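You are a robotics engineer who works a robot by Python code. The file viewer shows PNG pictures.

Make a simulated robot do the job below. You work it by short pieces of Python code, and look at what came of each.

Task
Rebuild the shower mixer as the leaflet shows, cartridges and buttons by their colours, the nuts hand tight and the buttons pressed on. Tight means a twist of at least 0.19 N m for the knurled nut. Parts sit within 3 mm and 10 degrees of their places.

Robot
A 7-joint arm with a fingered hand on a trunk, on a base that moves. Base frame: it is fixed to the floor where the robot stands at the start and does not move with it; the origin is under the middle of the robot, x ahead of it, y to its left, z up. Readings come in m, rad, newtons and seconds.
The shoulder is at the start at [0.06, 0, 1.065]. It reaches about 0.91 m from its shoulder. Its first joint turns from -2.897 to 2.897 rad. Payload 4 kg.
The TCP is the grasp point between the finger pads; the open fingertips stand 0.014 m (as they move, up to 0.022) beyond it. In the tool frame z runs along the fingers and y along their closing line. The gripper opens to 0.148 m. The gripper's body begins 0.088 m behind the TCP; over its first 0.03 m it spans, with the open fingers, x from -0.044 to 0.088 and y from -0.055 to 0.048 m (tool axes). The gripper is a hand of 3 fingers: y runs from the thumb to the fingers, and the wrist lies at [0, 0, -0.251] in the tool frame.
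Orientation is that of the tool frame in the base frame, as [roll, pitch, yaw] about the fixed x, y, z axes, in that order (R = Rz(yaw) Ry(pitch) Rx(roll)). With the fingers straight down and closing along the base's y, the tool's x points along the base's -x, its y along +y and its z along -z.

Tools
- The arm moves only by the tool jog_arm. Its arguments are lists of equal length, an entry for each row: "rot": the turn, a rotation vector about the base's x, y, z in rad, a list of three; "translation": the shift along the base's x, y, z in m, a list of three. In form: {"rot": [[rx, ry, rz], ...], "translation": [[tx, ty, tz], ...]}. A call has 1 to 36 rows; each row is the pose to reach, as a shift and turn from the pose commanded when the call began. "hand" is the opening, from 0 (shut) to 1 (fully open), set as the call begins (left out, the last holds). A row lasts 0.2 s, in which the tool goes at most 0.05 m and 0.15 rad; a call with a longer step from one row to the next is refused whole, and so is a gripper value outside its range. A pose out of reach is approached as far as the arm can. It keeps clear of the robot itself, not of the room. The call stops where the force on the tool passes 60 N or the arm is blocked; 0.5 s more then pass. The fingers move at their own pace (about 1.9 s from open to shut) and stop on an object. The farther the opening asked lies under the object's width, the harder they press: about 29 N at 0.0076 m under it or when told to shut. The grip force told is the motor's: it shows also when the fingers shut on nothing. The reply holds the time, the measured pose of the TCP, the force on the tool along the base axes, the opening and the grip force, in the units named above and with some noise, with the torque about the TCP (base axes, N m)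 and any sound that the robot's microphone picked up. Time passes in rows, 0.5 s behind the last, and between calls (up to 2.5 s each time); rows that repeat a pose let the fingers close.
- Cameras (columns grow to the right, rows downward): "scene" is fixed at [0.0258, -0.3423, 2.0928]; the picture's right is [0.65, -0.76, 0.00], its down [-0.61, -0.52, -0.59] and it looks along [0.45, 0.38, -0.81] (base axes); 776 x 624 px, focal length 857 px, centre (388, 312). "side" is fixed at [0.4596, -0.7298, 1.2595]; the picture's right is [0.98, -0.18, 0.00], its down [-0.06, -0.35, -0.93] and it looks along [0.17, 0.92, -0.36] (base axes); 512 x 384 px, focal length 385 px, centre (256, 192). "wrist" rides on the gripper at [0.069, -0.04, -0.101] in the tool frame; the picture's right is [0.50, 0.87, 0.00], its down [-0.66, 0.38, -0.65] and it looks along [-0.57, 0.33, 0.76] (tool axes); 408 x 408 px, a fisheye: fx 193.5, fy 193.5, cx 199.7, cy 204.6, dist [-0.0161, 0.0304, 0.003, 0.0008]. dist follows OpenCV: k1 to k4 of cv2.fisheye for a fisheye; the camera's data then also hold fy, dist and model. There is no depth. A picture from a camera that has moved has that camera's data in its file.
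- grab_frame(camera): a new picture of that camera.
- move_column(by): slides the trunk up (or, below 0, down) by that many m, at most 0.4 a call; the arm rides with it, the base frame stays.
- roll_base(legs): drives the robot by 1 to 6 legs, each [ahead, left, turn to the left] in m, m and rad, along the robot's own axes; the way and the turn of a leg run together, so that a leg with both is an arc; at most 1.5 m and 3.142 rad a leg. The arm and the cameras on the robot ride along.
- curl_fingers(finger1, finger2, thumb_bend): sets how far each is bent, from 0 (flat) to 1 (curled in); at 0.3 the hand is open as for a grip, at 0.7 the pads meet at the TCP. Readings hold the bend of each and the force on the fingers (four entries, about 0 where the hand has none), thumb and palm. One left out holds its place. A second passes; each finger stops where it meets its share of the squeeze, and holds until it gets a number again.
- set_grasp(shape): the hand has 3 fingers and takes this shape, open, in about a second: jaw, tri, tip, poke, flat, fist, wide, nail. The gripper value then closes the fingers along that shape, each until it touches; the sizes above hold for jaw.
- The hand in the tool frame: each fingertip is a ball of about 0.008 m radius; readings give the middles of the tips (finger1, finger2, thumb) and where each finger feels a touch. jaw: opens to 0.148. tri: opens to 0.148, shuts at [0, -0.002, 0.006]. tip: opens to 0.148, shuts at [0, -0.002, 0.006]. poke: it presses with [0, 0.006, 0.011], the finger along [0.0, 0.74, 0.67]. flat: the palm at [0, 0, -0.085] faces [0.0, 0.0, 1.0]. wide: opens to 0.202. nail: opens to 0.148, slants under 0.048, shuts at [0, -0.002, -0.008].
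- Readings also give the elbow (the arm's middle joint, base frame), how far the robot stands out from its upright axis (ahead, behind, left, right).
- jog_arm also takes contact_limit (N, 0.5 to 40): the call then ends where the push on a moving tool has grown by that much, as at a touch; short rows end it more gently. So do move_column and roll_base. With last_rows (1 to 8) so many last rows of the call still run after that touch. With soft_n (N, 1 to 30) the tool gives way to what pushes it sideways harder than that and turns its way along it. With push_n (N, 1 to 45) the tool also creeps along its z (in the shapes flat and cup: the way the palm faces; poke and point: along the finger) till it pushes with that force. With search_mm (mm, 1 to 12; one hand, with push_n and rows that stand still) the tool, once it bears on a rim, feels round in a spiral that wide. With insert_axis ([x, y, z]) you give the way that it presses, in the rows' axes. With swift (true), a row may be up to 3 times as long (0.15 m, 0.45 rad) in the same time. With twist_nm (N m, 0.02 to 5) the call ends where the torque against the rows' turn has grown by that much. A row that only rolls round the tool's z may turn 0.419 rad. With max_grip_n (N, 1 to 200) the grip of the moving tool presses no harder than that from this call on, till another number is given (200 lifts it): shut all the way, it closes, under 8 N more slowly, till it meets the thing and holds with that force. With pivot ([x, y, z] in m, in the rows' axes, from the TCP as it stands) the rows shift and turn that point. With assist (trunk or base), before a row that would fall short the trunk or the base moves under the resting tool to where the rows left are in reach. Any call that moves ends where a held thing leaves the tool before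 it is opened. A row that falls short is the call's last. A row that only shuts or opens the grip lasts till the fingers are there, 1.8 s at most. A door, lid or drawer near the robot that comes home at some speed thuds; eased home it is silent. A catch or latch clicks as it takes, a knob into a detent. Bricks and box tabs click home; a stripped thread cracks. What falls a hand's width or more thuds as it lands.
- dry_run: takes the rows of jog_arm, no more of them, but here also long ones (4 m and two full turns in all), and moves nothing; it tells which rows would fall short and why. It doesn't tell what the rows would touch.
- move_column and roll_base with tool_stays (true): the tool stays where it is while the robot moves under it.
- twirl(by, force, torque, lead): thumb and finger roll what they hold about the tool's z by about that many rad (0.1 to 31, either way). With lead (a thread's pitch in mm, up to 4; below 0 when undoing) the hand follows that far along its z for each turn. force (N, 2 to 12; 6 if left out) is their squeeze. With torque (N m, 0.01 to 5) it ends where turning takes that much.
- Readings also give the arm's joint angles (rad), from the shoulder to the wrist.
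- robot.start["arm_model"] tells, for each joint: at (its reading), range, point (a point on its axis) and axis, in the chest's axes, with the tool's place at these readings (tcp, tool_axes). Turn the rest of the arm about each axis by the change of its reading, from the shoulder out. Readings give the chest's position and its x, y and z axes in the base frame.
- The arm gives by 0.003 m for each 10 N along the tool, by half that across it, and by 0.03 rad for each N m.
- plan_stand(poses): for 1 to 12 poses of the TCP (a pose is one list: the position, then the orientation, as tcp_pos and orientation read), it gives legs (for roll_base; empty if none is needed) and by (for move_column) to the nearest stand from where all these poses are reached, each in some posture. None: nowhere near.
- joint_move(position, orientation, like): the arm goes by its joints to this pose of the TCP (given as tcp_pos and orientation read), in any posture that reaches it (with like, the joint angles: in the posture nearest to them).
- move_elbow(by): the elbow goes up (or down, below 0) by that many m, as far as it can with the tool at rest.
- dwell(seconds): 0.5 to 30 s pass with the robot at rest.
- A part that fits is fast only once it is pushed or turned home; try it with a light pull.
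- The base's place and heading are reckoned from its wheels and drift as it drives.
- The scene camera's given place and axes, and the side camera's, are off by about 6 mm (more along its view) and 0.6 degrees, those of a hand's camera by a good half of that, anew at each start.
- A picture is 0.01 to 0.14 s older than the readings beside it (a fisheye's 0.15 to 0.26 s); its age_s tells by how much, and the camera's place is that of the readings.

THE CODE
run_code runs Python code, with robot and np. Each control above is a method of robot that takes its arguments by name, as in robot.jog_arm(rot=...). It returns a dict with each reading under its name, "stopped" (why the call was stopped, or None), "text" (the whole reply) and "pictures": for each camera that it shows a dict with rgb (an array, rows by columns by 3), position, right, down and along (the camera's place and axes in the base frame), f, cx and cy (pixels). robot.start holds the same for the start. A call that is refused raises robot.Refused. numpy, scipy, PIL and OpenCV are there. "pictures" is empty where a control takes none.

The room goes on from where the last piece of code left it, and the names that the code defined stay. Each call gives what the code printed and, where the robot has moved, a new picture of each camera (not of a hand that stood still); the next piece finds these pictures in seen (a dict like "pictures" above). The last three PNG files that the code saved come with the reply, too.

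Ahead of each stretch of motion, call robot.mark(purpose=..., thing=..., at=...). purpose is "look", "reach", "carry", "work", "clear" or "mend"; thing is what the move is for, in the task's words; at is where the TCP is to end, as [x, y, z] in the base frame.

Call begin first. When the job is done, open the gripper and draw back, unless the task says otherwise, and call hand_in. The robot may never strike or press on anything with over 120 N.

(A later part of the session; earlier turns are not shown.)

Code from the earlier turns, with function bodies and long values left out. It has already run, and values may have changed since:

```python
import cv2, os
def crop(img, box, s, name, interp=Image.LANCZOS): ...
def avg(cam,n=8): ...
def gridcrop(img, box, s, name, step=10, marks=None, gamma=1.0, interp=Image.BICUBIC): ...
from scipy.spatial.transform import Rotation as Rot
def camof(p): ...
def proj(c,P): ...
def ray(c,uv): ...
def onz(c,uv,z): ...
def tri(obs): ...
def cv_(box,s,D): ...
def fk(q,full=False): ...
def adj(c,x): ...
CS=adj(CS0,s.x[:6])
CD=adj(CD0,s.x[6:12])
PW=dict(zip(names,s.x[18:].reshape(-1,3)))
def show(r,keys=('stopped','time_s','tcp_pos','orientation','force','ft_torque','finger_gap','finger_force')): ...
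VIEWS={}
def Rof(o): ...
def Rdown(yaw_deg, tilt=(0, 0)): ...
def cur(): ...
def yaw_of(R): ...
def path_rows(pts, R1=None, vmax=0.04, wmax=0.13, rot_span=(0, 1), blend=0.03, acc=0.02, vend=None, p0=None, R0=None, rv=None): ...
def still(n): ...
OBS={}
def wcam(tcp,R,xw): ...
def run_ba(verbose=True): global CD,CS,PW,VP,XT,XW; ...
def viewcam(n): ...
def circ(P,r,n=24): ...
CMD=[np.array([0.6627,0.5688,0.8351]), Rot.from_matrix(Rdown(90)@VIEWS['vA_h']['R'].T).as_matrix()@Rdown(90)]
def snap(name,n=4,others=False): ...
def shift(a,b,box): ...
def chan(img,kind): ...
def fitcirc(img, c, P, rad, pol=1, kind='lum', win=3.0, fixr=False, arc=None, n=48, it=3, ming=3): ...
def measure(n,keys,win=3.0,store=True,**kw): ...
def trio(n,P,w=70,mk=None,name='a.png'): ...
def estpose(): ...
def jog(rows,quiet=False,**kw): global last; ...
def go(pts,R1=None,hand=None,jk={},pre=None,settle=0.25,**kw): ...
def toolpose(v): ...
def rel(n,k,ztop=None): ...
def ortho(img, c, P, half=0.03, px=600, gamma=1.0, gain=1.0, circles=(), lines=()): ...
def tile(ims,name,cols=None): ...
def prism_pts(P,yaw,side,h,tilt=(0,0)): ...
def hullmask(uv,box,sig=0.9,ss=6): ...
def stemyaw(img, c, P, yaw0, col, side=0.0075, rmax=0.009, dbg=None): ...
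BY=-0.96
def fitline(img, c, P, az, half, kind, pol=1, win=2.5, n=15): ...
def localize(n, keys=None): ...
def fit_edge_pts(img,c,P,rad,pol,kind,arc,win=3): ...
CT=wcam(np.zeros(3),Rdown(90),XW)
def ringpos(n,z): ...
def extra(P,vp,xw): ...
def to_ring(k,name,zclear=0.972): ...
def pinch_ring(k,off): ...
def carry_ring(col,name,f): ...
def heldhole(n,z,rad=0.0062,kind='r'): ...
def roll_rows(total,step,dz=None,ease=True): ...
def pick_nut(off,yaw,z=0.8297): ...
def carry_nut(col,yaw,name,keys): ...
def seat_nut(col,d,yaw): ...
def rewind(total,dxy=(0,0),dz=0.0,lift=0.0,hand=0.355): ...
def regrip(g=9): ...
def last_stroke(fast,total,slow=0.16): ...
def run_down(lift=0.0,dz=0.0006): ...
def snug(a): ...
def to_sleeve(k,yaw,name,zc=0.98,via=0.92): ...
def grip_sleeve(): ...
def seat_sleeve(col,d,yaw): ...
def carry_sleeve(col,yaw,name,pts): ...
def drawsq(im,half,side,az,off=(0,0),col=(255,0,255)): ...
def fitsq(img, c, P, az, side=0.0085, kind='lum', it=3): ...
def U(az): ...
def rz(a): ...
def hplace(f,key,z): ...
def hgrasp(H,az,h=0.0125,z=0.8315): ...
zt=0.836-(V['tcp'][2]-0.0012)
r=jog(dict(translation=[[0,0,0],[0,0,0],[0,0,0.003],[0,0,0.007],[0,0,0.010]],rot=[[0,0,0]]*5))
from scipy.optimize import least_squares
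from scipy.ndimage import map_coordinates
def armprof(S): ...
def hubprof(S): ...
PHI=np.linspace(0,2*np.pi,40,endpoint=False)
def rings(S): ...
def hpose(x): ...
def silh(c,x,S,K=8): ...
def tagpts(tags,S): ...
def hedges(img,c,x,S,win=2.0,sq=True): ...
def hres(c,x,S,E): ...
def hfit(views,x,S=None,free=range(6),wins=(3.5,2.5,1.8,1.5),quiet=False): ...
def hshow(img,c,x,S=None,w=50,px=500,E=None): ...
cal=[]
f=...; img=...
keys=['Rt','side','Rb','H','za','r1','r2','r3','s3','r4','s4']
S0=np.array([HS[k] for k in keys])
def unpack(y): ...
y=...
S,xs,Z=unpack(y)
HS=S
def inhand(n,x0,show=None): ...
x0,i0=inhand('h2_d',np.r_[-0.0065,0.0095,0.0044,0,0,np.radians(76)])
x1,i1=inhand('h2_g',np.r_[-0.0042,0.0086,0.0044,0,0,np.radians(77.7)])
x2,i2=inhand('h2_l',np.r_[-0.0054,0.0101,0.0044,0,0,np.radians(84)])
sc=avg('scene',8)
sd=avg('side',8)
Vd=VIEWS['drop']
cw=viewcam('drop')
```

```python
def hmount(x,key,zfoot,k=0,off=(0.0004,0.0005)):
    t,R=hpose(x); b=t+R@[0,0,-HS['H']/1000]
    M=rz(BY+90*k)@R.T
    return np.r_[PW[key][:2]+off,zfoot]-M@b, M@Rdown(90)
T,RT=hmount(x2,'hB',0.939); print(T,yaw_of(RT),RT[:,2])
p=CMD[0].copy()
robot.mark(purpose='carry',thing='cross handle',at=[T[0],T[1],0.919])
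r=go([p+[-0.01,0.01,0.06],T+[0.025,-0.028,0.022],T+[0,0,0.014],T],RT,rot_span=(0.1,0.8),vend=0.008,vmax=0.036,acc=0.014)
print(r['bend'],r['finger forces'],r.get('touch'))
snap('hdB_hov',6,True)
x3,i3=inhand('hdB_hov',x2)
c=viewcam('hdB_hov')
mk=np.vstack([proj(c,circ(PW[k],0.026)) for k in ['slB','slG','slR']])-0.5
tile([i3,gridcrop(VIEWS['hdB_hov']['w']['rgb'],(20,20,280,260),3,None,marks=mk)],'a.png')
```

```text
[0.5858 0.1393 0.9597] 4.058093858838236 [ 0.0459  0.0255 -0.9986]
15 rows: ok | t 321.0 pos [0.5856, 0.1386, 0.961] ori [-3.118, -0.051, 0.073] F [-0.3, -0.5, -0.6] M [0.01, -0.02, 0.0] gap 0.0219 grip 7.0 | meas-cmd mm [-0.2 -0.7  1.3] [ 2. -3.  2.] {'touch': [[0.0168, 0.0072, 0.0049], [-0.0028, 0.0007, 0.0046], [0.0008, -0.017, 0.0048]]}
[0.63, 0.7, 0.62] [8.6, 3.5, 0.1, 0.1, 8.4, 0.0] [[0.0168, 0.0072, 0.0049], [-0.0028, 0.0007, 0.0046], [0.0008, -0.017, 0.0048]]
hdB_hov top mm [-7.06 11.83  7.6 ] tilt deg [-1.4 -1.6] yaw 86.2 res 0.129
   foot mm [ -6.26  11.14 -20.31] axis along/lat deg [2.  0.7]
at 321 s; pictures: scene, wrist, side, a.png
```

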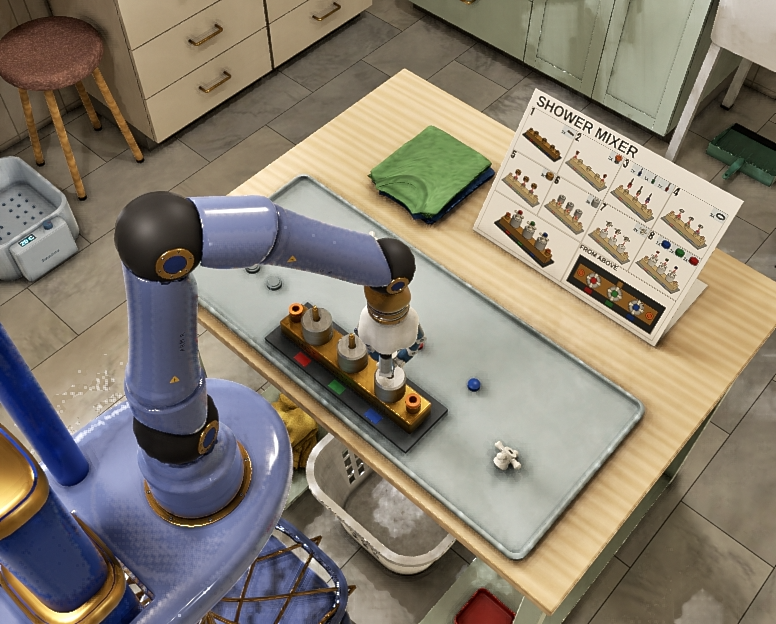

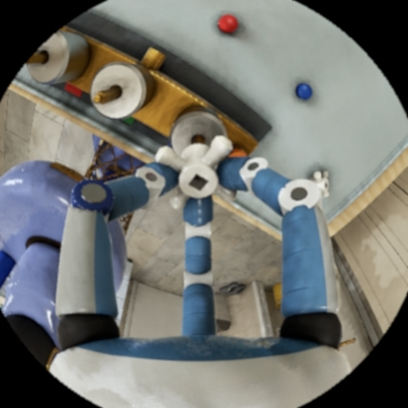

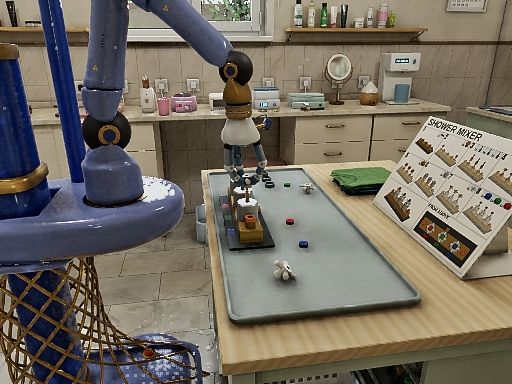

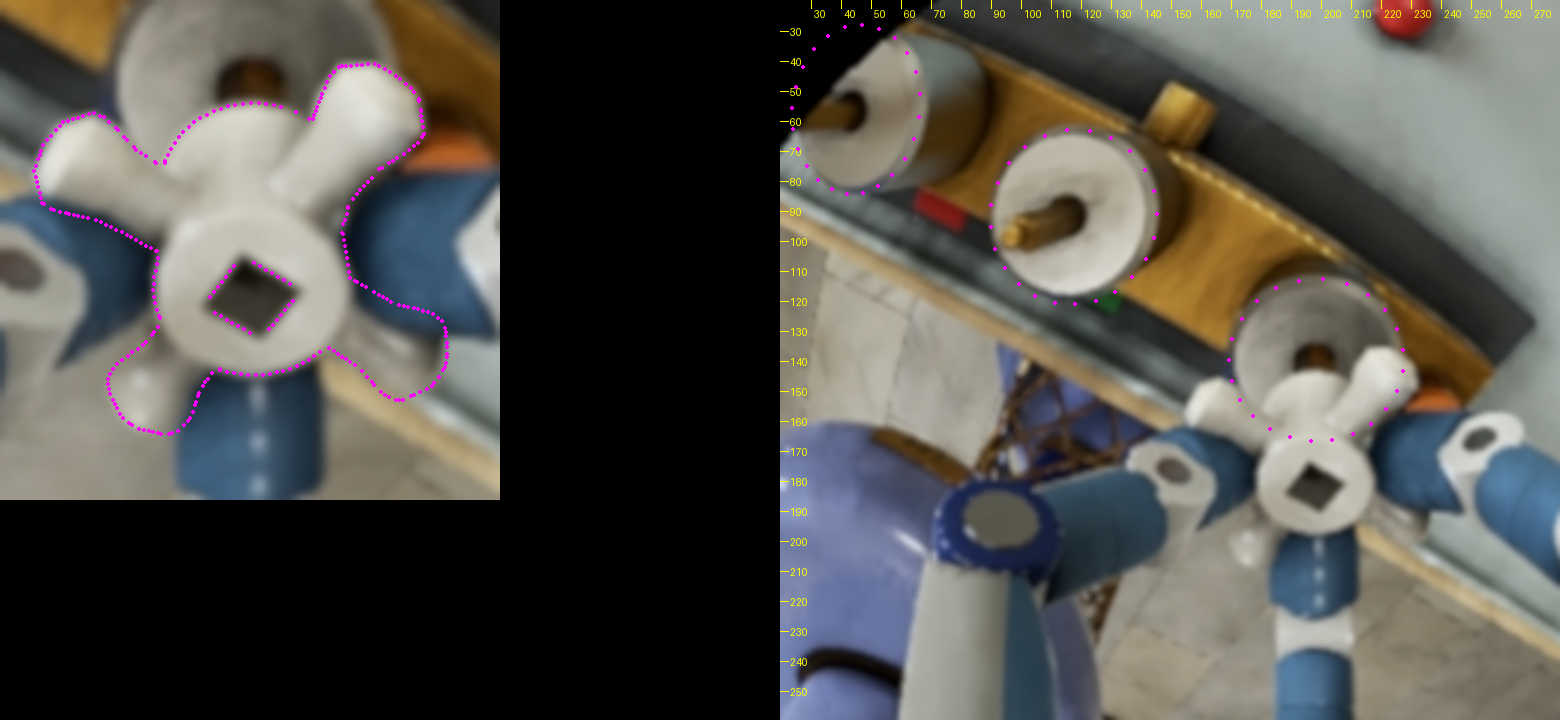

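```python
def sleeves(n,keys,c=None):
    c=c or viewcam(n); img=VIEWS[n]['w']['f32']; out={}
    for k in keys:
        d=c['t']-PW[k]; az=np.degrees(np.arctan2(d[1],d[0]))
        f=fitcirc(img,c,PW[k],0.0062,1,'lum',win=2.5,fixr=True,arc=(az-75,az+75),n=72)
        if f is None: print(k,'none'); continue
        print(n,k,'hole d mm',np.round((f['P']-PW[k])[:2]*1000,2),f['n'],round(f['rms'],2)); out[k]=f
    return out
o=sleeves('hdB_hov',['slB','slG','slR'])
for n in ['sB_hov','sG_hov']:
    try: print(n,[k for k in OBS.get(n,{})], (n in VP) and np.round((VP[n][0]-VIEWS[n]['cmd'][0])*1000,1))
    except Exception as e: print(e)
V=VIEWS['hdB_hov']; t,R=toolpose(V); M=R@Rdown(90).T
for x in (x2,x3):
    th,Rh=hpose(x); foot=t+M@(th+Rh@[0,0,-HS['H']/1000]); Rw=M@Rh
    print('foot',np.round(foot,4),'minus stem (as seen) mm',np.round((foot-o['slB']['P'])[:2]*1000,2),'axis deg',np.round(np.degrees(Rw[:2,2]),2),'yaw',np.round(np.degrees(np.arctan2(Rw[1,0],Rw[0,0])),1))
print('tool-cmd mm',np.round((t-CMD[0])*1000,2))
img=V['w']['f32']; c=viewcam('hdB_hov')
tile([ortho(img,c,PW['slB'],0.035,600,gamma=0.7,circles=(0.0062,0.024)),ortho(img,c,PW['slG'],0.035,600,gamma=0.7,circles=(0.0062,0.024))],'a.png')
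```

```text
hdB_hov slB hole d mm [0.27 0.7 ] 30 0.13
hdB_hov slG hole d mm [0.47 1.26] 30 0.01
hdB_hov slR hole d mm [-0.04  0.28] 30 0.02
sB_hov [] False
sG_hov [] False
foot [0.5957 0.1454 0.9391] minus stem (as seen) mm [-0.66 -0.86] axis deg [-0.17 -0.  ] yaw -0.8
foot [0.5966 0.1462 0.9402] minus stem (as seen) mm [ 0.31 -0.1 ] axis deg [-1.5   0.27] yaw 0.5
tool-cmd mm [-0.83 -0.69  0.07]
at 321 s; pictures: a.png
```

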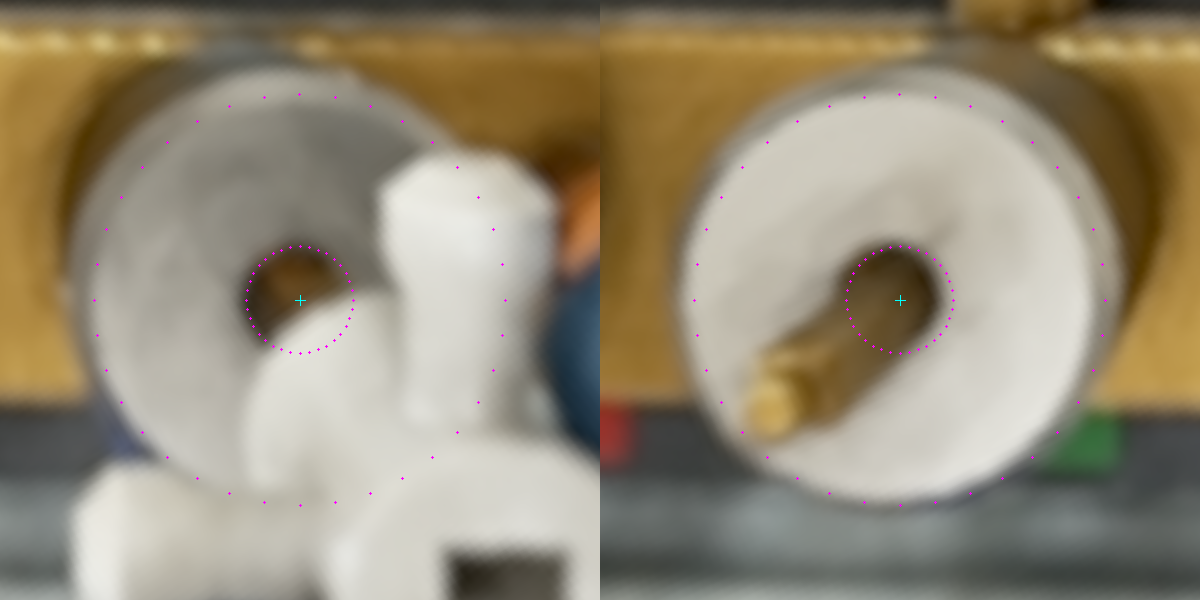

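```python
def trim(x,n,stem,dz):
    # new commanded pose: the handle upright and square, its foot over the stem as seen in picture n
    V=VIEWS[n]; t,R=toolpose(V); M=R@Rdown(90).T; th,Rh=hpose(x)
    foot=t+M@(th+Rh@[0,0,-HS['H']/1000]); Rw=M@Rh
    a=np.degrees(np.arctan2(Rw[1,0],Rw[0,0])); k=np.round((a-BY)/90); D=rz(BY+90*k)@Rw.T
    tn=np.r_[stem[:2],foot[2]]-D@(foot-t)
    print('foot',np.round(foot,4),'off mm',np.round((foot-stem)[:2]*1000,2),'turn deg',np.round(np.degrees(Rot.from_matrix(D).as_rotvec()),2))
    return CMD[0]+(tn-t)+[0,0,dz], D@CMD[1], foot[2]
xm=0.3*x2+0.7*x3
P1,R1,zf=trim(xm,'hdB_hov',o['slB']['P'],0)
z0=P1[2]
r=go([P1+[0,0,-0.004],P1+[0,0,0.8945-zf]],R1,jk=dict(contact_limit=4),vmax=0.004,settle=0,rot_span=(0,0.1),blend=0.001)
print('foot z',zf+CMD[0][2]-z0,r['bend'],r['finger forces'],r.get('touch'))
snap('hdB_on',6,True)
x4,i4=inhand('hdB_on',x3)
trio('hdB_on',np.r_[PW['hB'][:2],0.92],60)
```

```text
foot [0.5963 0.146  0.9399] off mm [ 0.02 -0.33] turn deg [ 0.2   1.1  -1.05]
12 rows: stopped in row 12: the force on the tool changed by as much  | t 324.0 pos [0.5851, 0.1395, 0.9196] ori [-3.118, -0.038, 0.056] F [1.5, -0.3, -0.7] M [0.04, -0.01, -0.07] gap 0.0209 grip 8.8 | meas-cmd mm [-1.  -0.3  0.8] [ -3. -10.   4.] {'touch': [[0.0181, 0.0063, 0.0109], [-0.0023, 0.001, 0.004], [0.0009, -0.0154, 0.0041]]}
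foot z 0.8987374355453719 [0.64, 0.72, 0.63] [7.5, 5.5, 0.1, 0.0, 6.0, 0.0] [[0.0181, 0.0063, 0.0109], [-0.0023, 0.001, 0.004], [0.0009, -0.0154, 0.0041]]
hdB_on top mm [-6.4  12.    8.39] tilt deg [-3.8 -1. ] yaw 87.7 res 0.106
   foot mm [ -5.92  10.15 -19.47] axis along/lat deg [ 3.8 -1. ]
at 324 s; pictures: scene, wrist, side, a.png
```

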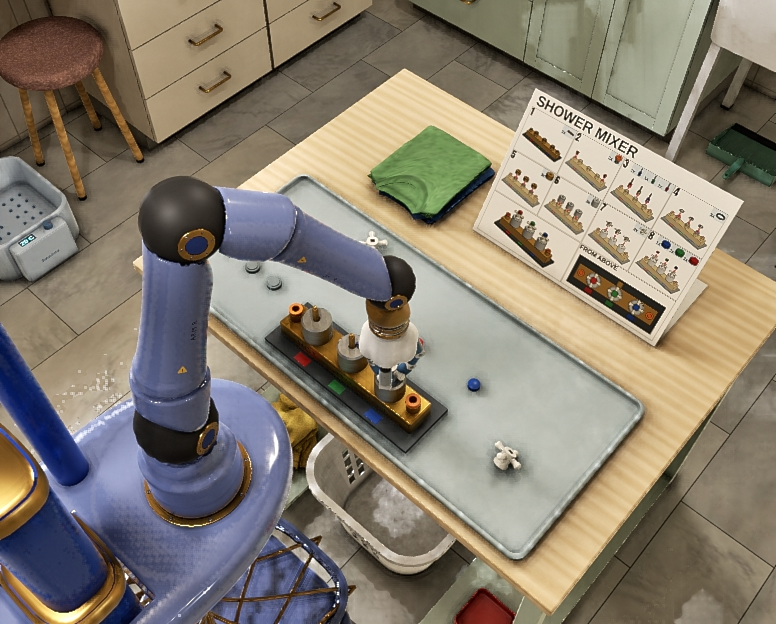

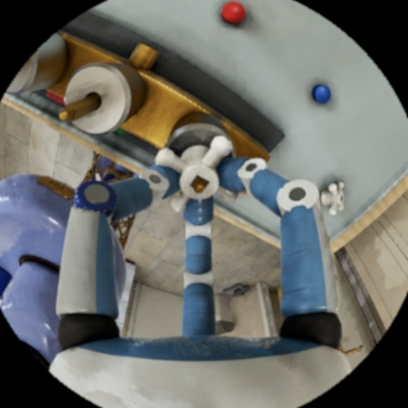

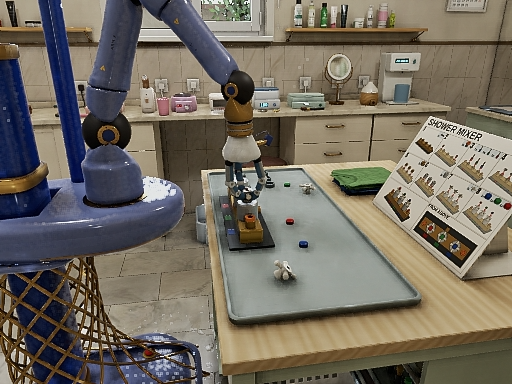

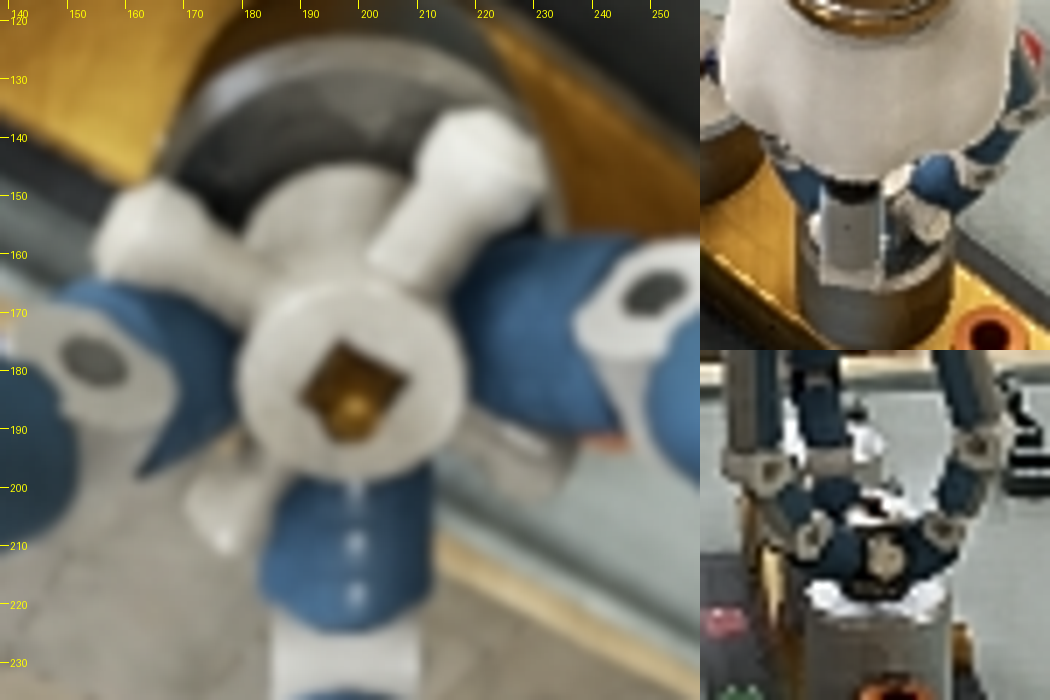

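```python
def hworld(n,x,key):
    # height of the handle's top, taking its axis to be the stem's; the camera is placed by the sleeves in the same picture
    V=VIEWS[n]; t,R=toolpose(V); M=R@Rdown(90).T; th,Rh=hpose(x); top=t+M@th; Rw=M@Rh; c=viewcam(n)
    d=top-c['t']; s=((PW[key]-c['t'])[:2]@d[:2])/(d[:2]@d[:2]); q=c['t']+s*d
    print(n,'top by size',np.round(top,4),'top on the stem axis',np.round(q,4),'axis deg',np.round(np.degrees(Rw[:2,2]),1),'yaw',np.round(np.degrees(np.arctan2(Rw[1,0],Rw[0,0])),1))
hworld('hdB_on',x4,'hB')
robot.mark(purpose='work',thing='cross handle',at=(CMD[0]-[0,0,0.002]).tolist())
r=jog(still(5),push_n=7)
print(r['bend'],r['finger forces'],r.get('touch'))
snap('hdB_push',6,True)
x5,i5=inhand('hdB_push',x4); hworld('hdB_push',x5,'hB')
trio('hdB_push',np.r_[PW['hB'][:2],0.92],60)
```

```text
hdB_on top by size [0.5965 0.146  0.928 ] top on the stem axis [0.596  0.1456 0.927 ] axis deg [ 1.6 -0.4] yaw 0.9
5 rows: ok | t 325.3 pos [0.5853, 0.139, 0.9188] ori [-3.116, -0.037, 0.052] F [0.0, 0.1, 6.0] M [0.03, -0.13, -0.01] gap 0.0201 grip 10.5 | meas-cmd mm [-0.8 -0.8  2.3] [-1. -8. -0.] {'mean force': [-0.15, -0.23, 4.63], 'touch': [[0.0189, 0.0053, 0.0128], [-0.002, 0.0009, 0.0043], [0.0007, -0.017, 0.0034]]}
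[0.64, 0.72, 0.63] [10.6, 6.8, 0.0, 0.0, 9.9, 0.0] [[0.0189, 0.0053, 0.0128], [-0.002, 0.0009, 0.0043], [0.0007, -0.017, 0.0034]]
hdB_push top mm [-6.46 11.44  8.82] tilt deg [-2.  -0.9] yaw 88.0 res 0.137
   foot mm [ -6.03  10.44 -19.08] axis along/lat deg [ 2.2 -0.3]
hdB_push top by size [0.596  0.1458 0.9273] top on the stem axis [0.5959 0.1458 0.9271] axis deg [-0.  -0.6] yaw 1.0
at 325 s; pictures: scene, wrist, side, a.png
```

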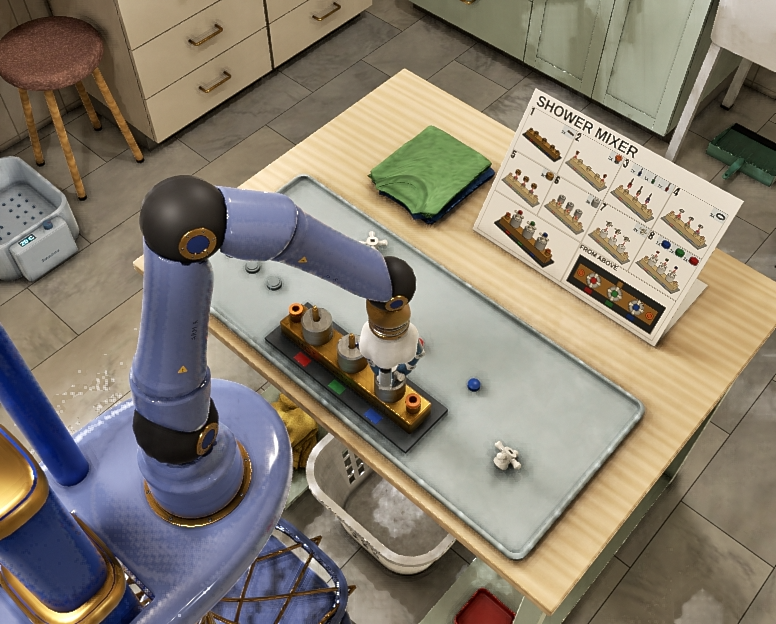

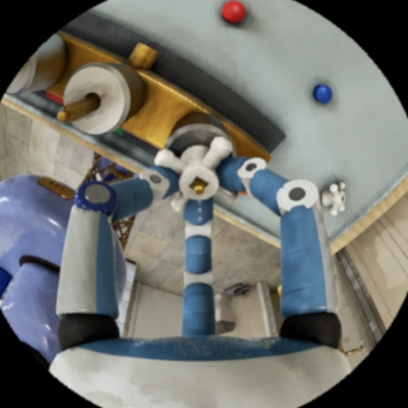

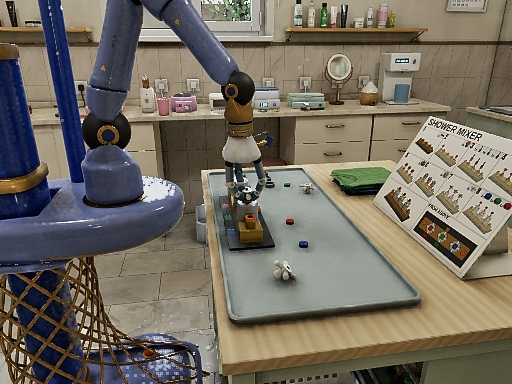

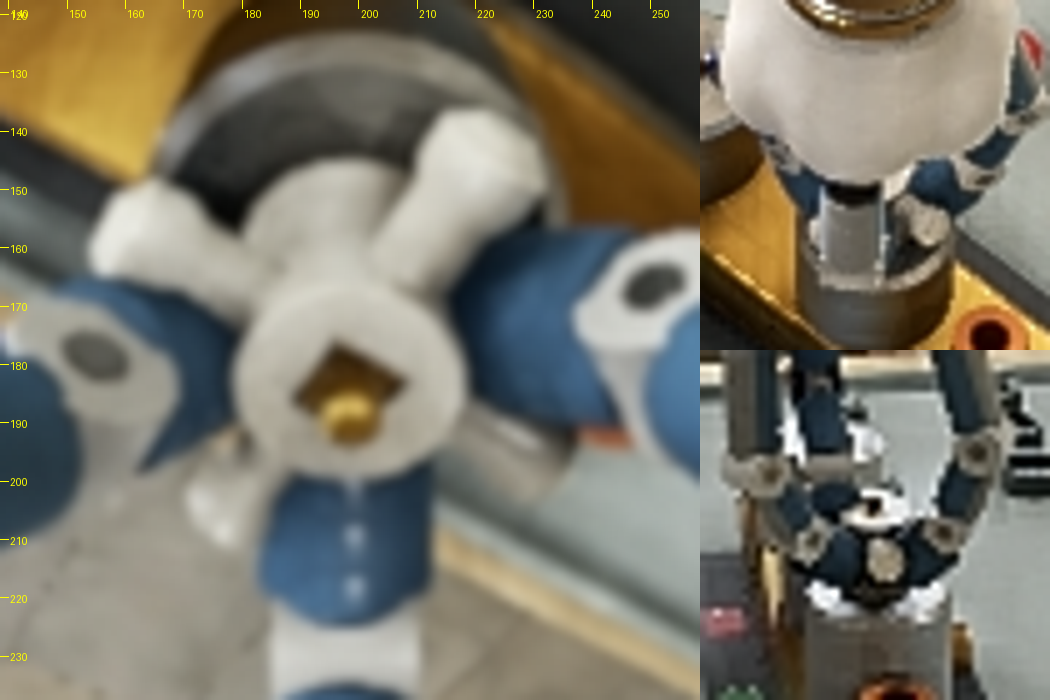

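```python
sc=avg('scene',8); sd=avg('side',8)
cw=viewcam('drop'); Vd=VIEWS['drop']
P=tri([(cw,np.array([223.0,146.6])),(CS,np.array([510.2,451.4])),(CD,np.array([287.8,267.2]))]); print(P)
best=[]
for azt in (-40,-25,-10):
  for tl in (50,58):
    # leaning towards azimuth azt, resting on two arms
    rv=np.radians(tl)*U(azt+90)
    x=np.r_[P,rv[:2],np.radians(azt+45)]
    x,E=hfit([(Vd['w']['f32'],cw,True),(sc['f32'],CS,False),(sd['f32'],CD,False)],x,wins=(4,3,2.5,2,1.5,1.5))
    best.append(x)
x=best[3]; t,R=hpose(x); print('axis',R[:,2],'tilt',np.degrees(np.arccos(R[2,2])),'towards',np.degrees(np.arctan2(R[1,2],R[0,2])))
for i,Pp in enumerate(rings(HS)): print(i,'lowest',np.round((Pp.reshape(-1,3)@R.T+t)[:,2].min(),4))
tile([hshow(Vd['w']['f32'],cw,x,w=35),hshow(sc['f32'],CS,x,w=22),hshow(sd['f32'],CD,x,w=18)],'a.png')
```

```text
[ 0.6457 -0.0702  0.8342]
top mm [645.67 -73.52 831.59] tilt deg [21.7 44.9] yaw 16.7 res 0.38
top mm [645.83 -73.87 832.04] tilt deg [24.1 44.6] yaw 17.0 res 0.367
top mm [645.63 -73.7  831.74] tilt deg [22.2 45. ] yaw 17.2 res 0.367
top mm [647.45 -73.57 831.19] tilt deg [13.1 67.5] yaw 27.2 res 0.484
top mm [646.13 -73.2  827.38] tilt deg [16.1 55.6] yaw 38.8 res 0.32
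top mm [647.37 -73.58 830.78] tilt deg [13.7 66.1] yaw 27.6 res 0.512
axis [ 0.915  -0.1779  0.362 ] tilt 68.77676178945113 towards -11.00175181355061
0 lowest 0.809
1 lowest 0.8055
2 lowest 0.8309
3 lowest 0.8333
4 lowest 0.8087
at 325 s; pictures: a.png
```

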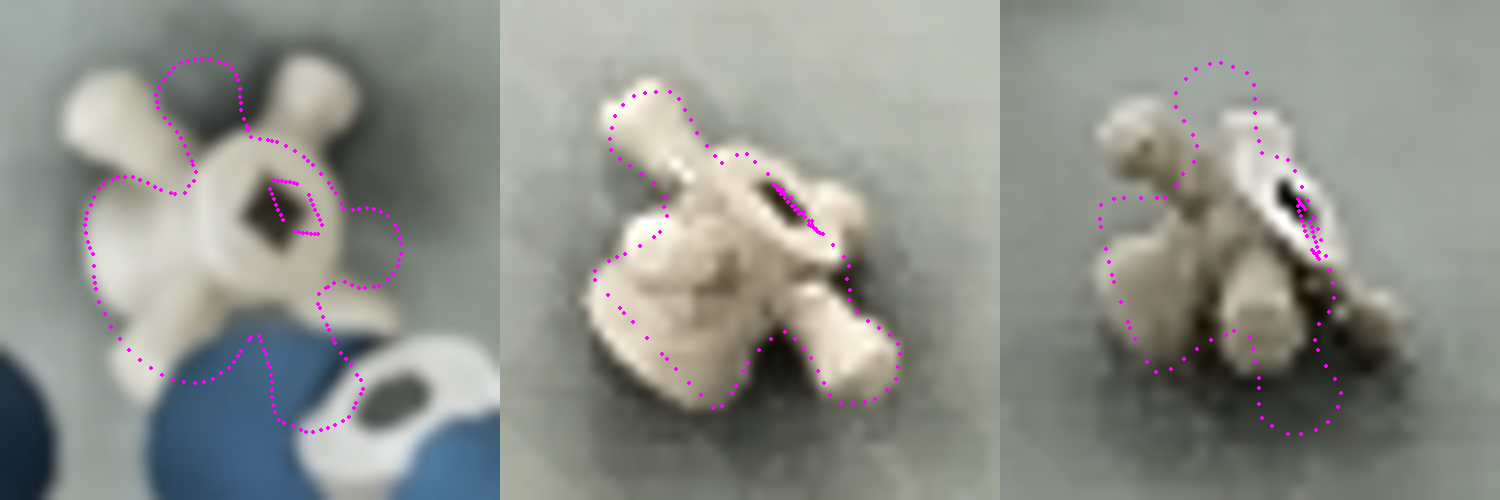

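```python
B=np.array([[0.0243,0,-0.0081],[0,0.0243,-0.0081],[-0.0243,0,-0.0081],[0,-0.0243,-0.0081],[0,0,0]])
obs=[(cw,{0:(229.1,130.6),1:(198.9,132.8),2:(206.1,167.8),3:(235.5,162.5),4:(223.4,146.7)}),(CS,{0:(515.9,452.9),2:(502,455.7),3:(517,465.1),4:(510.6,451.8)}),(CD,{0:(293.9,276.8),1:(285.2,263),2:(277,263),3:(285.9,276.3),4:(288.1,267.6)})]
def res(x):
    t,R=hpose(x); return np.concatenate([(proj(c,B[list(o_)]@R.T+t)-np.array(list(o_.values()))).ravel() for c,o_ in obs])
so=least_squares(res,np.r_[P,0.5,0.7,0.1],x_scale=[1e-3]*3+[0.05]*3); x=so.x; print(x,np.round(so.fun,1))
xa,E=hfit([(Vd['w']['f32'],cw,True)],x,wins=(2.5,2,1.5,1.5))
xb,E=hfit([(Vd['w']['f32'],cw,True),(sc['f32'],CS,False),(sd['f32'],CD,False)],x,wins=(2,1.5,1.5))
for x_ in (x,xa,xb):
    t,R=hpose(x_); print('top',np.round(t,4),'tilt',np.degrees(np.arccos(R[2,2])).round(1),'towards',np.degrees(np.arctan2(R[1,2],R[0,2])).round(1),'lowest',[np.round((Pp.reshape(-1,3)@R.T+t)[:,2].min(),4) for Pp in rings(HS)])
tile([hshow(Vd['w']['f32'],cw,xa,w=35),hshow(sc['f32'],CS,xa,w=22),hshow(sd['f32'],CD,xa,w=18),hshow(Vd['w']['f32'],cw,xb,w=35),hshow(sc['f32'],CS,xb,w=22),hshow(sd['f32'],CD,xb,w=18)],'a.png',3)
```

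```text
[ 0.6462 -0.0703  0.8343  0.1591  0.7211 -0.2227] [ 0.2 -0.5  0.9 -0.2  0.8  0.5  0.2  0.2 -0.1  0.1 -1.4  0.2 -2.  -0.1  0.2  0.2 -0.3 -1.   0.1  0.  -0.   0.6 -0.1 -0.2  0.   0.2  0.2 -0.2]
top mm [647.   -69.69 836.86] tilt deg [10.7 42.7] yaw -13.6 res 0.177
top mm [645.96 -70.63 833.78] tilt deg [ 9.9 42.2] yaw -13.3 res 0.291
top [ 0.6462 -0.0703  0.8343] tilt 42.3 towards -12.4 lowest [np.float64(0.8049), np.float64(0.8067), np.float64(0.8221), np.float64(0.8324), np.float64(0.8223)]
top [ 0.647  -0.0697  0.8369] tilt 44.1 towards -14.1 lowest [np.float64(0.8078), np.float64(0.809), np.float64(0.8251), np.float64(0.8355), np.float64(0.8248)]
top [ 0.646  -0.0706  0.8338] tilt 43.3 towards -13.2 lowest [np.float64(0.8046), np.float64(0.8061), np.float64(0.8218), np.float64(0.8322), np.float64(0.8218)]
at 325 s; pictures: a.png
```

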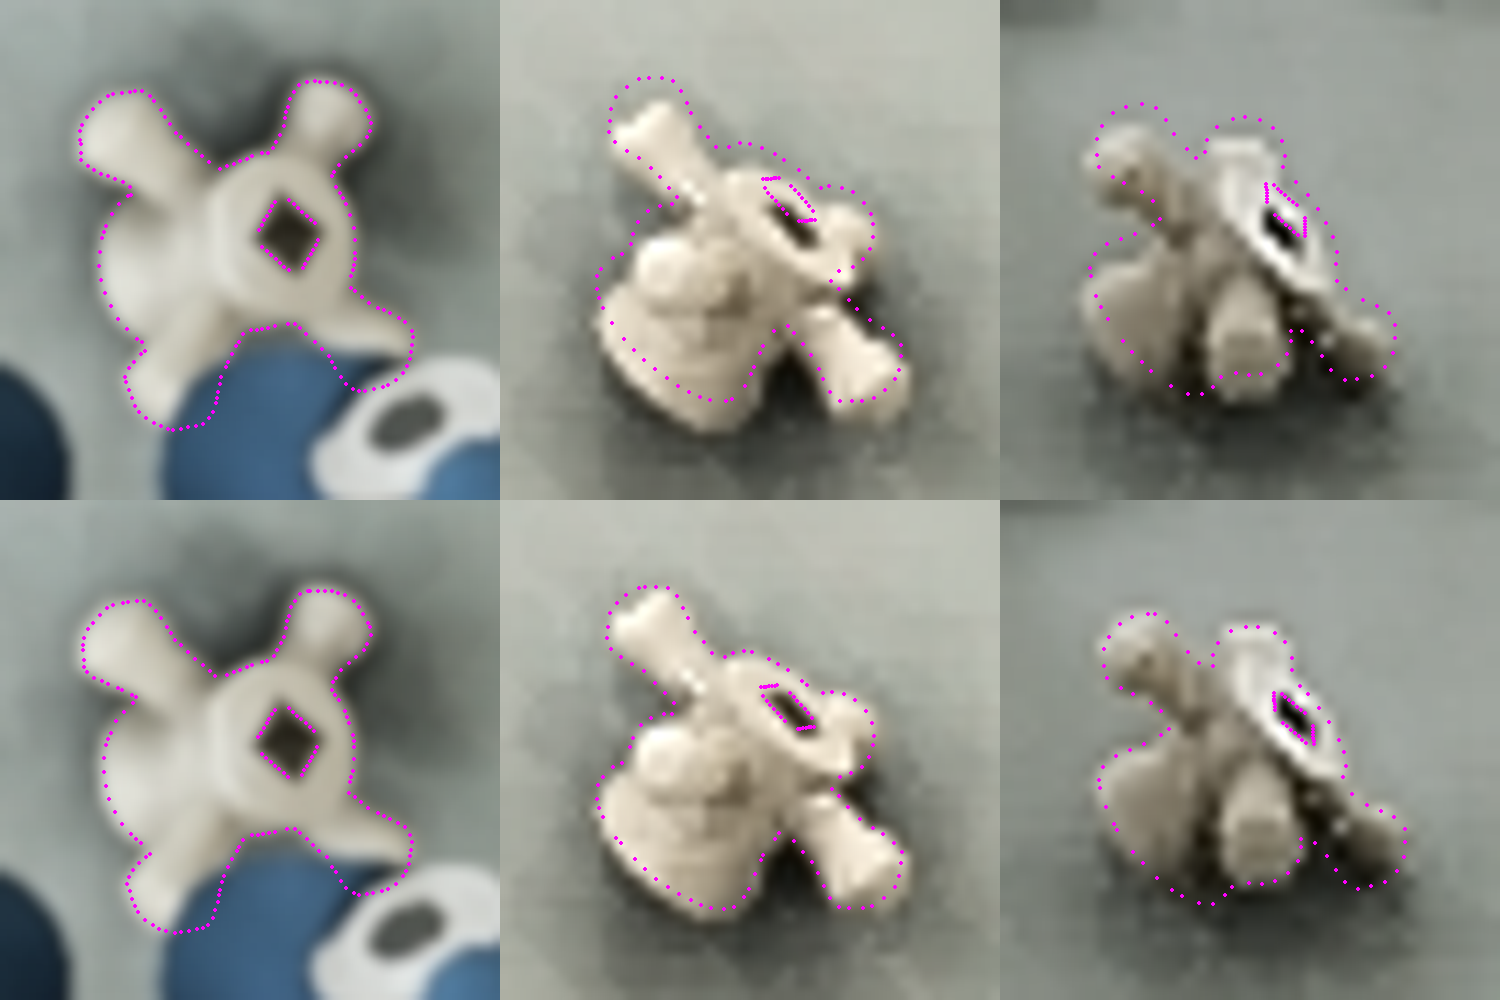

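```python
def go2(pre,pts,R1=None,hand=None,jk={},settle=0.25,**kw):
    # pre: leading poses (position, orientation); then a smooth path
    p0,R0=CMD[0].copy(),CMD[1].copy(); ps,Rs=pre[-1]
    rows=path_rows(pts,R1,p0=np.array(ps,float),R0=Rs,**kw)
    T=np.array(rows['translation'])+ps-p0; W=(Rot.from_rotvec(rows['rot'])*Rot.from_matrix(Rs@R0.T)).as_rotvec()
    if settle and len(T)>1: T=np.vstack([T[:-1],T[-1]-settle*(T[-1]-T[-2]),T[-1]]); W=np.vstack([W,W[-1]])
    T=np.vstack([[np.array(p)-p0 for p,R in pre],T]); W=np.vstack([[Rot.from_matrix(R@R0.T).as_rotvec() for p,R in pre],W])
    k=dict(jk)
    if hand is not None: k['hand']=hand
    return jog(dict(translation=T.tolist(),rot=W.tolist()),**k)
def slerp(Ra,Rb,u): return Rot.from_rotvec(u*Rot.from_matrix(Rb@Ra.T).as_rotvec()).as_matrix()@Ra
def hrelease(key,ztop):
    p0,R0=CMD[0].copy(),CMD[1].copy(); y=yaw_of(R0); yr=BY+15.4+90*np.round((y-BY-15)/90); Rr=Rdown(yr)
    pr=np.r_[(PW[key]-0.015*U(yr+30))[:2]+[0.0004,0.0005],ztop]
    return [(p0+[0,0,0.0015],R0),(0.5*(p0+pr)+[0,0,0.001],slerp(R0,Rr,0.5)),(pr+[0,0,0.002],Rr)]
FT=np.array([0.6463,-0.0703,0.835]); FAZ=-13.5; yaw=FAZ+15.4
tipc=np.r_[(FT-0.0137*U(FAZ))[:2],0.8558]
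Cn=tipc-0.030*U(yaw-30)+[0.0004,0.0004,0.006]
St=Cn+0.010*U(FAZ)+[0,0,0.008]; print(Cn,St)
pre=hrelease('hB',0.919); print([np.round(p,4) for p,R in pre])
robot.mark(purpose='mend',thing='fallen cross handle',at=St.tolist())
r=go2(pre,[np.r_[pre[-1][0][:2],0.972],St+0.004*U(FAZ)+[0,0.02,0.04],St],Rdown(yaw),hand=0.30,rot_span=(0.25,0.85),vend=0.012,acc=0.014,blend=0.025)
snap('f_h',6,True)
V=VIEWS['f_h']; c=viewcam('f_h'); xf,E=hfit([(V['w']['f32'],c,True)],np.r_[FT,xa[3:]],wins=(4,3,2.5,2,1.5,1.5))
t,R=hpose(xf); print('tilt',np.degrees(np.arccos(R[2,2])).round(1),'towards',np.degrees(np.arctan2(R[1,2],R[0,2])).round(1),'upper arm',t+R@[-0.0243,0,-0.0081])
tt,Rt=toolpose(V); print('tips',[np.round(tt+Rt@q,4) for q in V['tips']])
u=proj(CS,np.r_[PW['hB'][:2],0.92])[0].astype(int); u2=proj(CD,np.r_[PW['hB'][:2],0.92])[0].astype(int)
tile([hshow(V['w']['f32'],c,xf,w=50),gridcrop(V['sc']['rgb'],(u[0]-35,u[1]-35,u[0]+35,u[1]+35),500/70,None,step=0),gridcrop(V['sd']['rgb'],(u2[0]-25,u2[1]-25,u2[0]+25,u2[1]+25),10,None,step=0)],'a.png')
```

```text
[ 0.6069 -0.0526  0.8618] [ 0.6166 -0.0549  0.8698]
[array([0.5861, 0.1398, 0.918 ]), array([0.5859, 0.1377, 0.9188]), array([0.5857, 0.1356, 0.921 ])]
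13 rows: ok | t 328.2 pos [0.6149, -0.0557, 0.8703] ori [3.141, -0.005, 0.038] F [0.1, -0.3, 0.0] M [0.02, -0.01, 0.03] gap 0.0446 grip 0.0 | meas-cmd mm [-1.7 -0.8  0.5] [-0. -5.  5.] {}
top mm [645.86 -69.53 835.68] tilt deg [10.  42.4] yaw -13.5 res 0.188
tilt 43.6 towards -13.3 upper arm [ 0.6233 -0.0641  0.8466]
tips [array([ 0.6429, -0.0694,  0.8624]), array([ 0.5904, -0.0707,  0.862 ]), array([ 0.6149, -0.0254,  0.8626])]
at 328 s; pictures: scene, wrist, side, a.png
```

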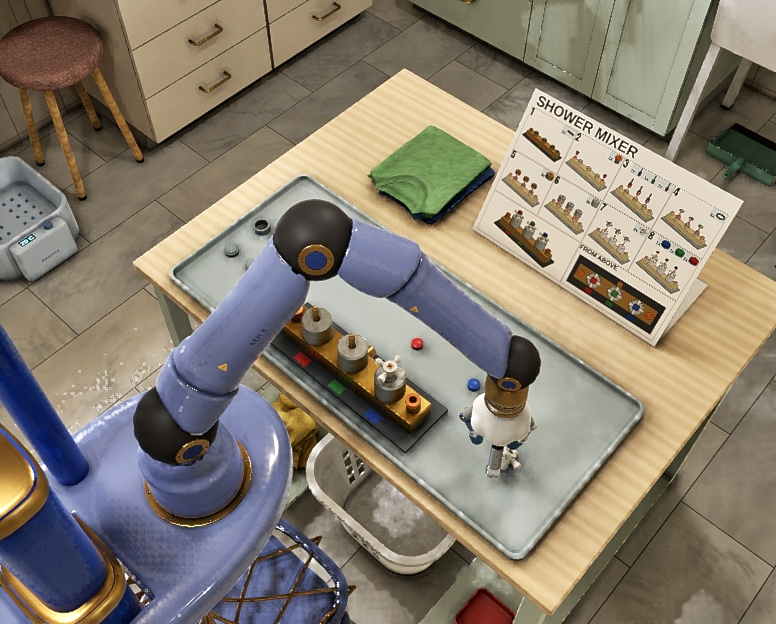

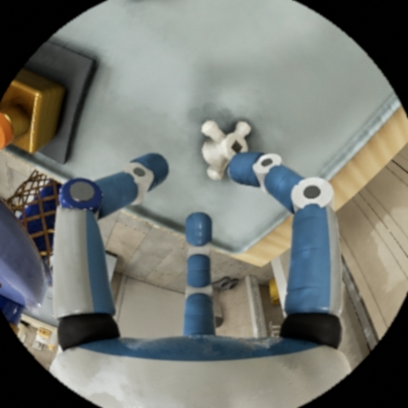

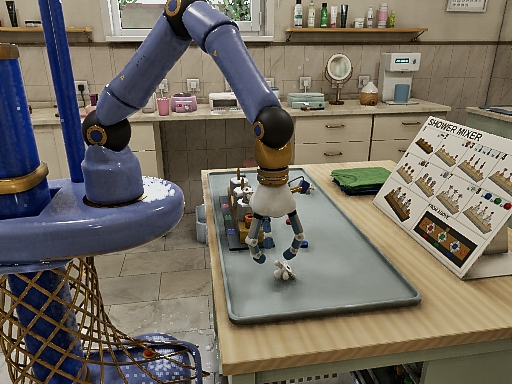

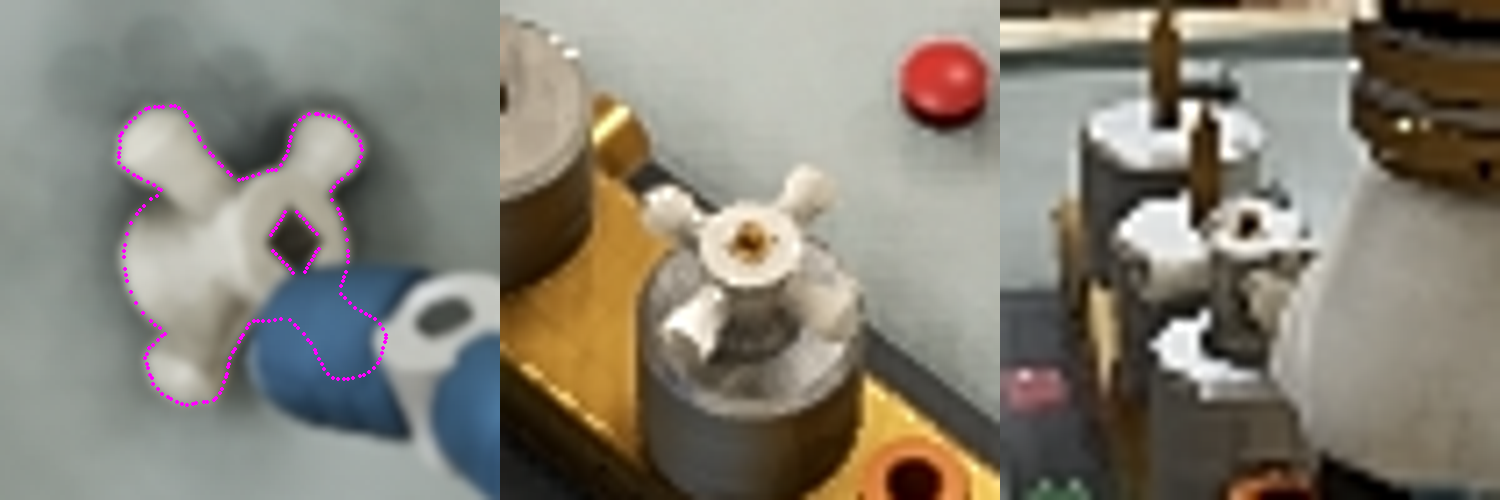

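```python
Pe=CMD[0]-0.0245*U(FAZ)+0.0005*U(FAZ+90)+[0,0,-0.0115]
robot.mark(purpose='mend',thing='fallen cross handle',at=Pe.tolist())
r=go([Pe],Rdown(yaw),jk=dict(contact_limit=3),vmax=0.005,settle=0)
snap('f_up',6,True)
V=VIEWS['f_up']; c=viewcam('f_up')
trio('f_up',np.array([0.6245,-0.0647,0.83]),60)
```

```text
6 rows: ok | t 329.9 pos [0.5917, -0.049, 0.8593] ori [3.141, -0.009, 0.038] F [-0.1, 0.5, 0.0] M [-0.04, -0.03, -0.02] gap 0.0446 grip 0.1 | meas-cmd mm [-1.2 -0.3  1. ] [-0. -9.  5.] {}
at 330 s; pictures: scene, wrist, side, a.png
```

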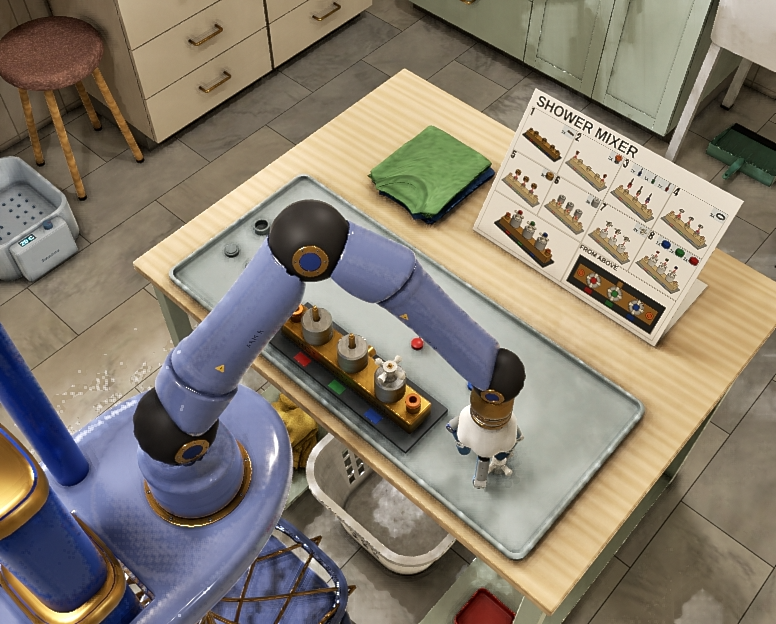

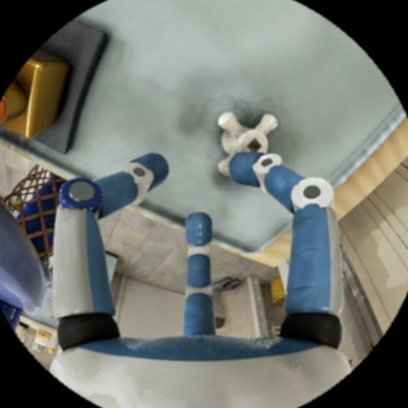

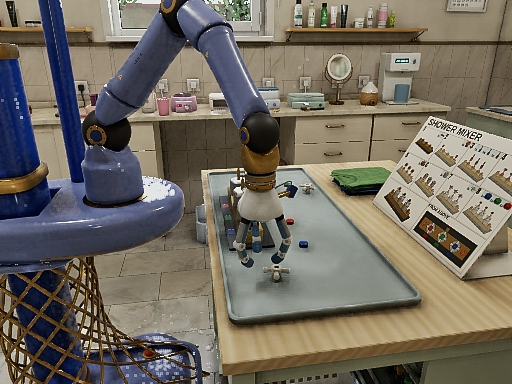

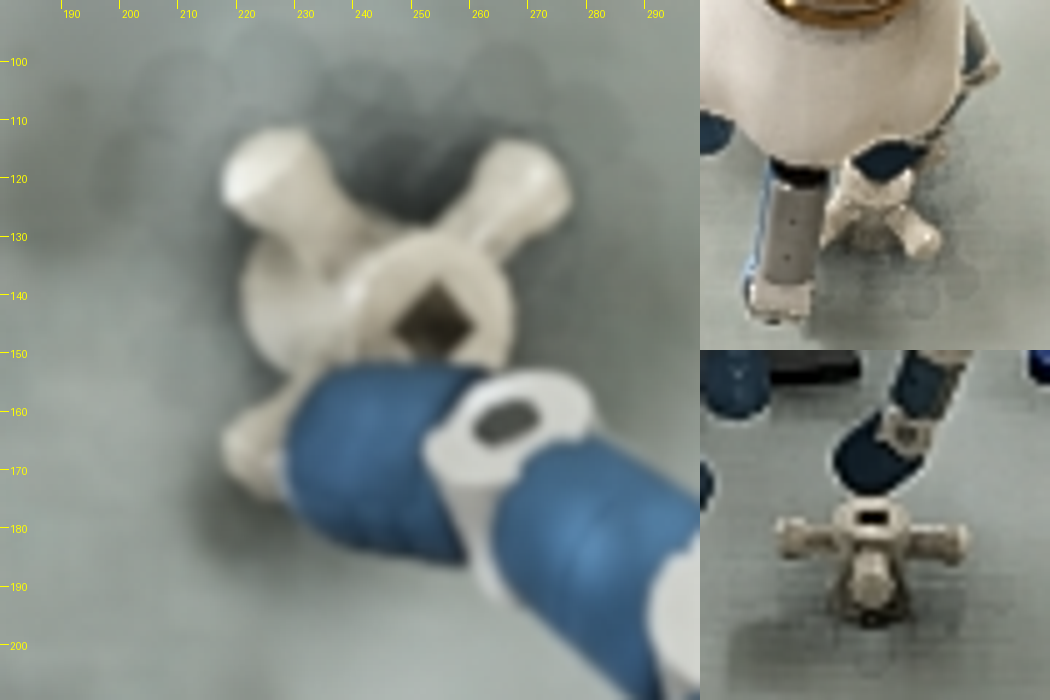

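```python
img=V['w']['f32']; P=onz(c,np.array([254.3,145.5]),0.836); print(P)
xu,E=hfit([(img,c,True)],np.r_[P,0,0,np.radians(-14)],free=[0,1,5],wins=(4,3,2.5,2,1.5,1.5))
xu2,E=hfit([(img,c,True)],xu,wins=(2,1.5,1.5))
xu3,E=hfit([(img,c,True)],xu,free=[0,1,2,5],wins=(2,1.5,1.5))
hshow(img,c,xu).save('a.png')
print('tool',toolpose(V)[0],'cmd',CMD[0],yaw_of(toolpose(V)[1]),yaw_of(CMD[1]))
```

```text
[ 0.6343 -0.0676  0.836 ]
top mm [633.86 -67.24 836.  ] tilt deg [0. 0.] yaw -6.0 res 0.4
top mm [634.43 -67.05 837.86] tilt deg [ 3.5 10.8] yaw -9.4 res 0.256
top mm [633.73 -67.41 835.4 ] tilt deg [0. 0.] yaw -6.2 res 0.434
tool [ 0.5928 -0.049   0.8575] cmd [ 0.5929 -0.0487  0.8583] 2.3078619154586746 1.9
at 330 s; pictures: a.png
```

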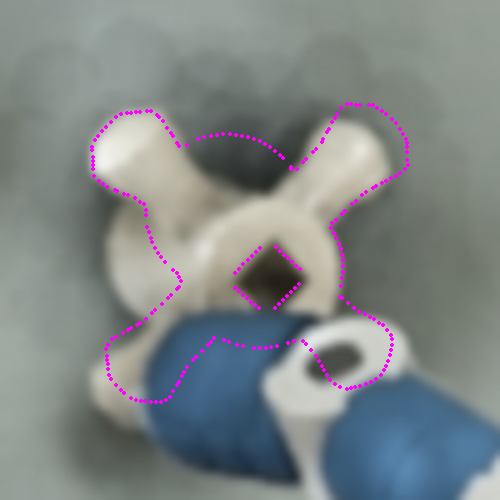

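```python
snap('f_up2',6,True)
V=VIEWS['f_up2']; c=viewcam('f_up2'); img=V['w']['f32']; print(V['d'])
trio('f_up2',np.array([0.6245,-0.0647,0.83]),60)
```

```text
[1.9562628269195557, 1.1206647157669067, 4.873045444488525, 0.8941752910614014, 4.149133205413818]
at 330 s; pictures: a.png
```

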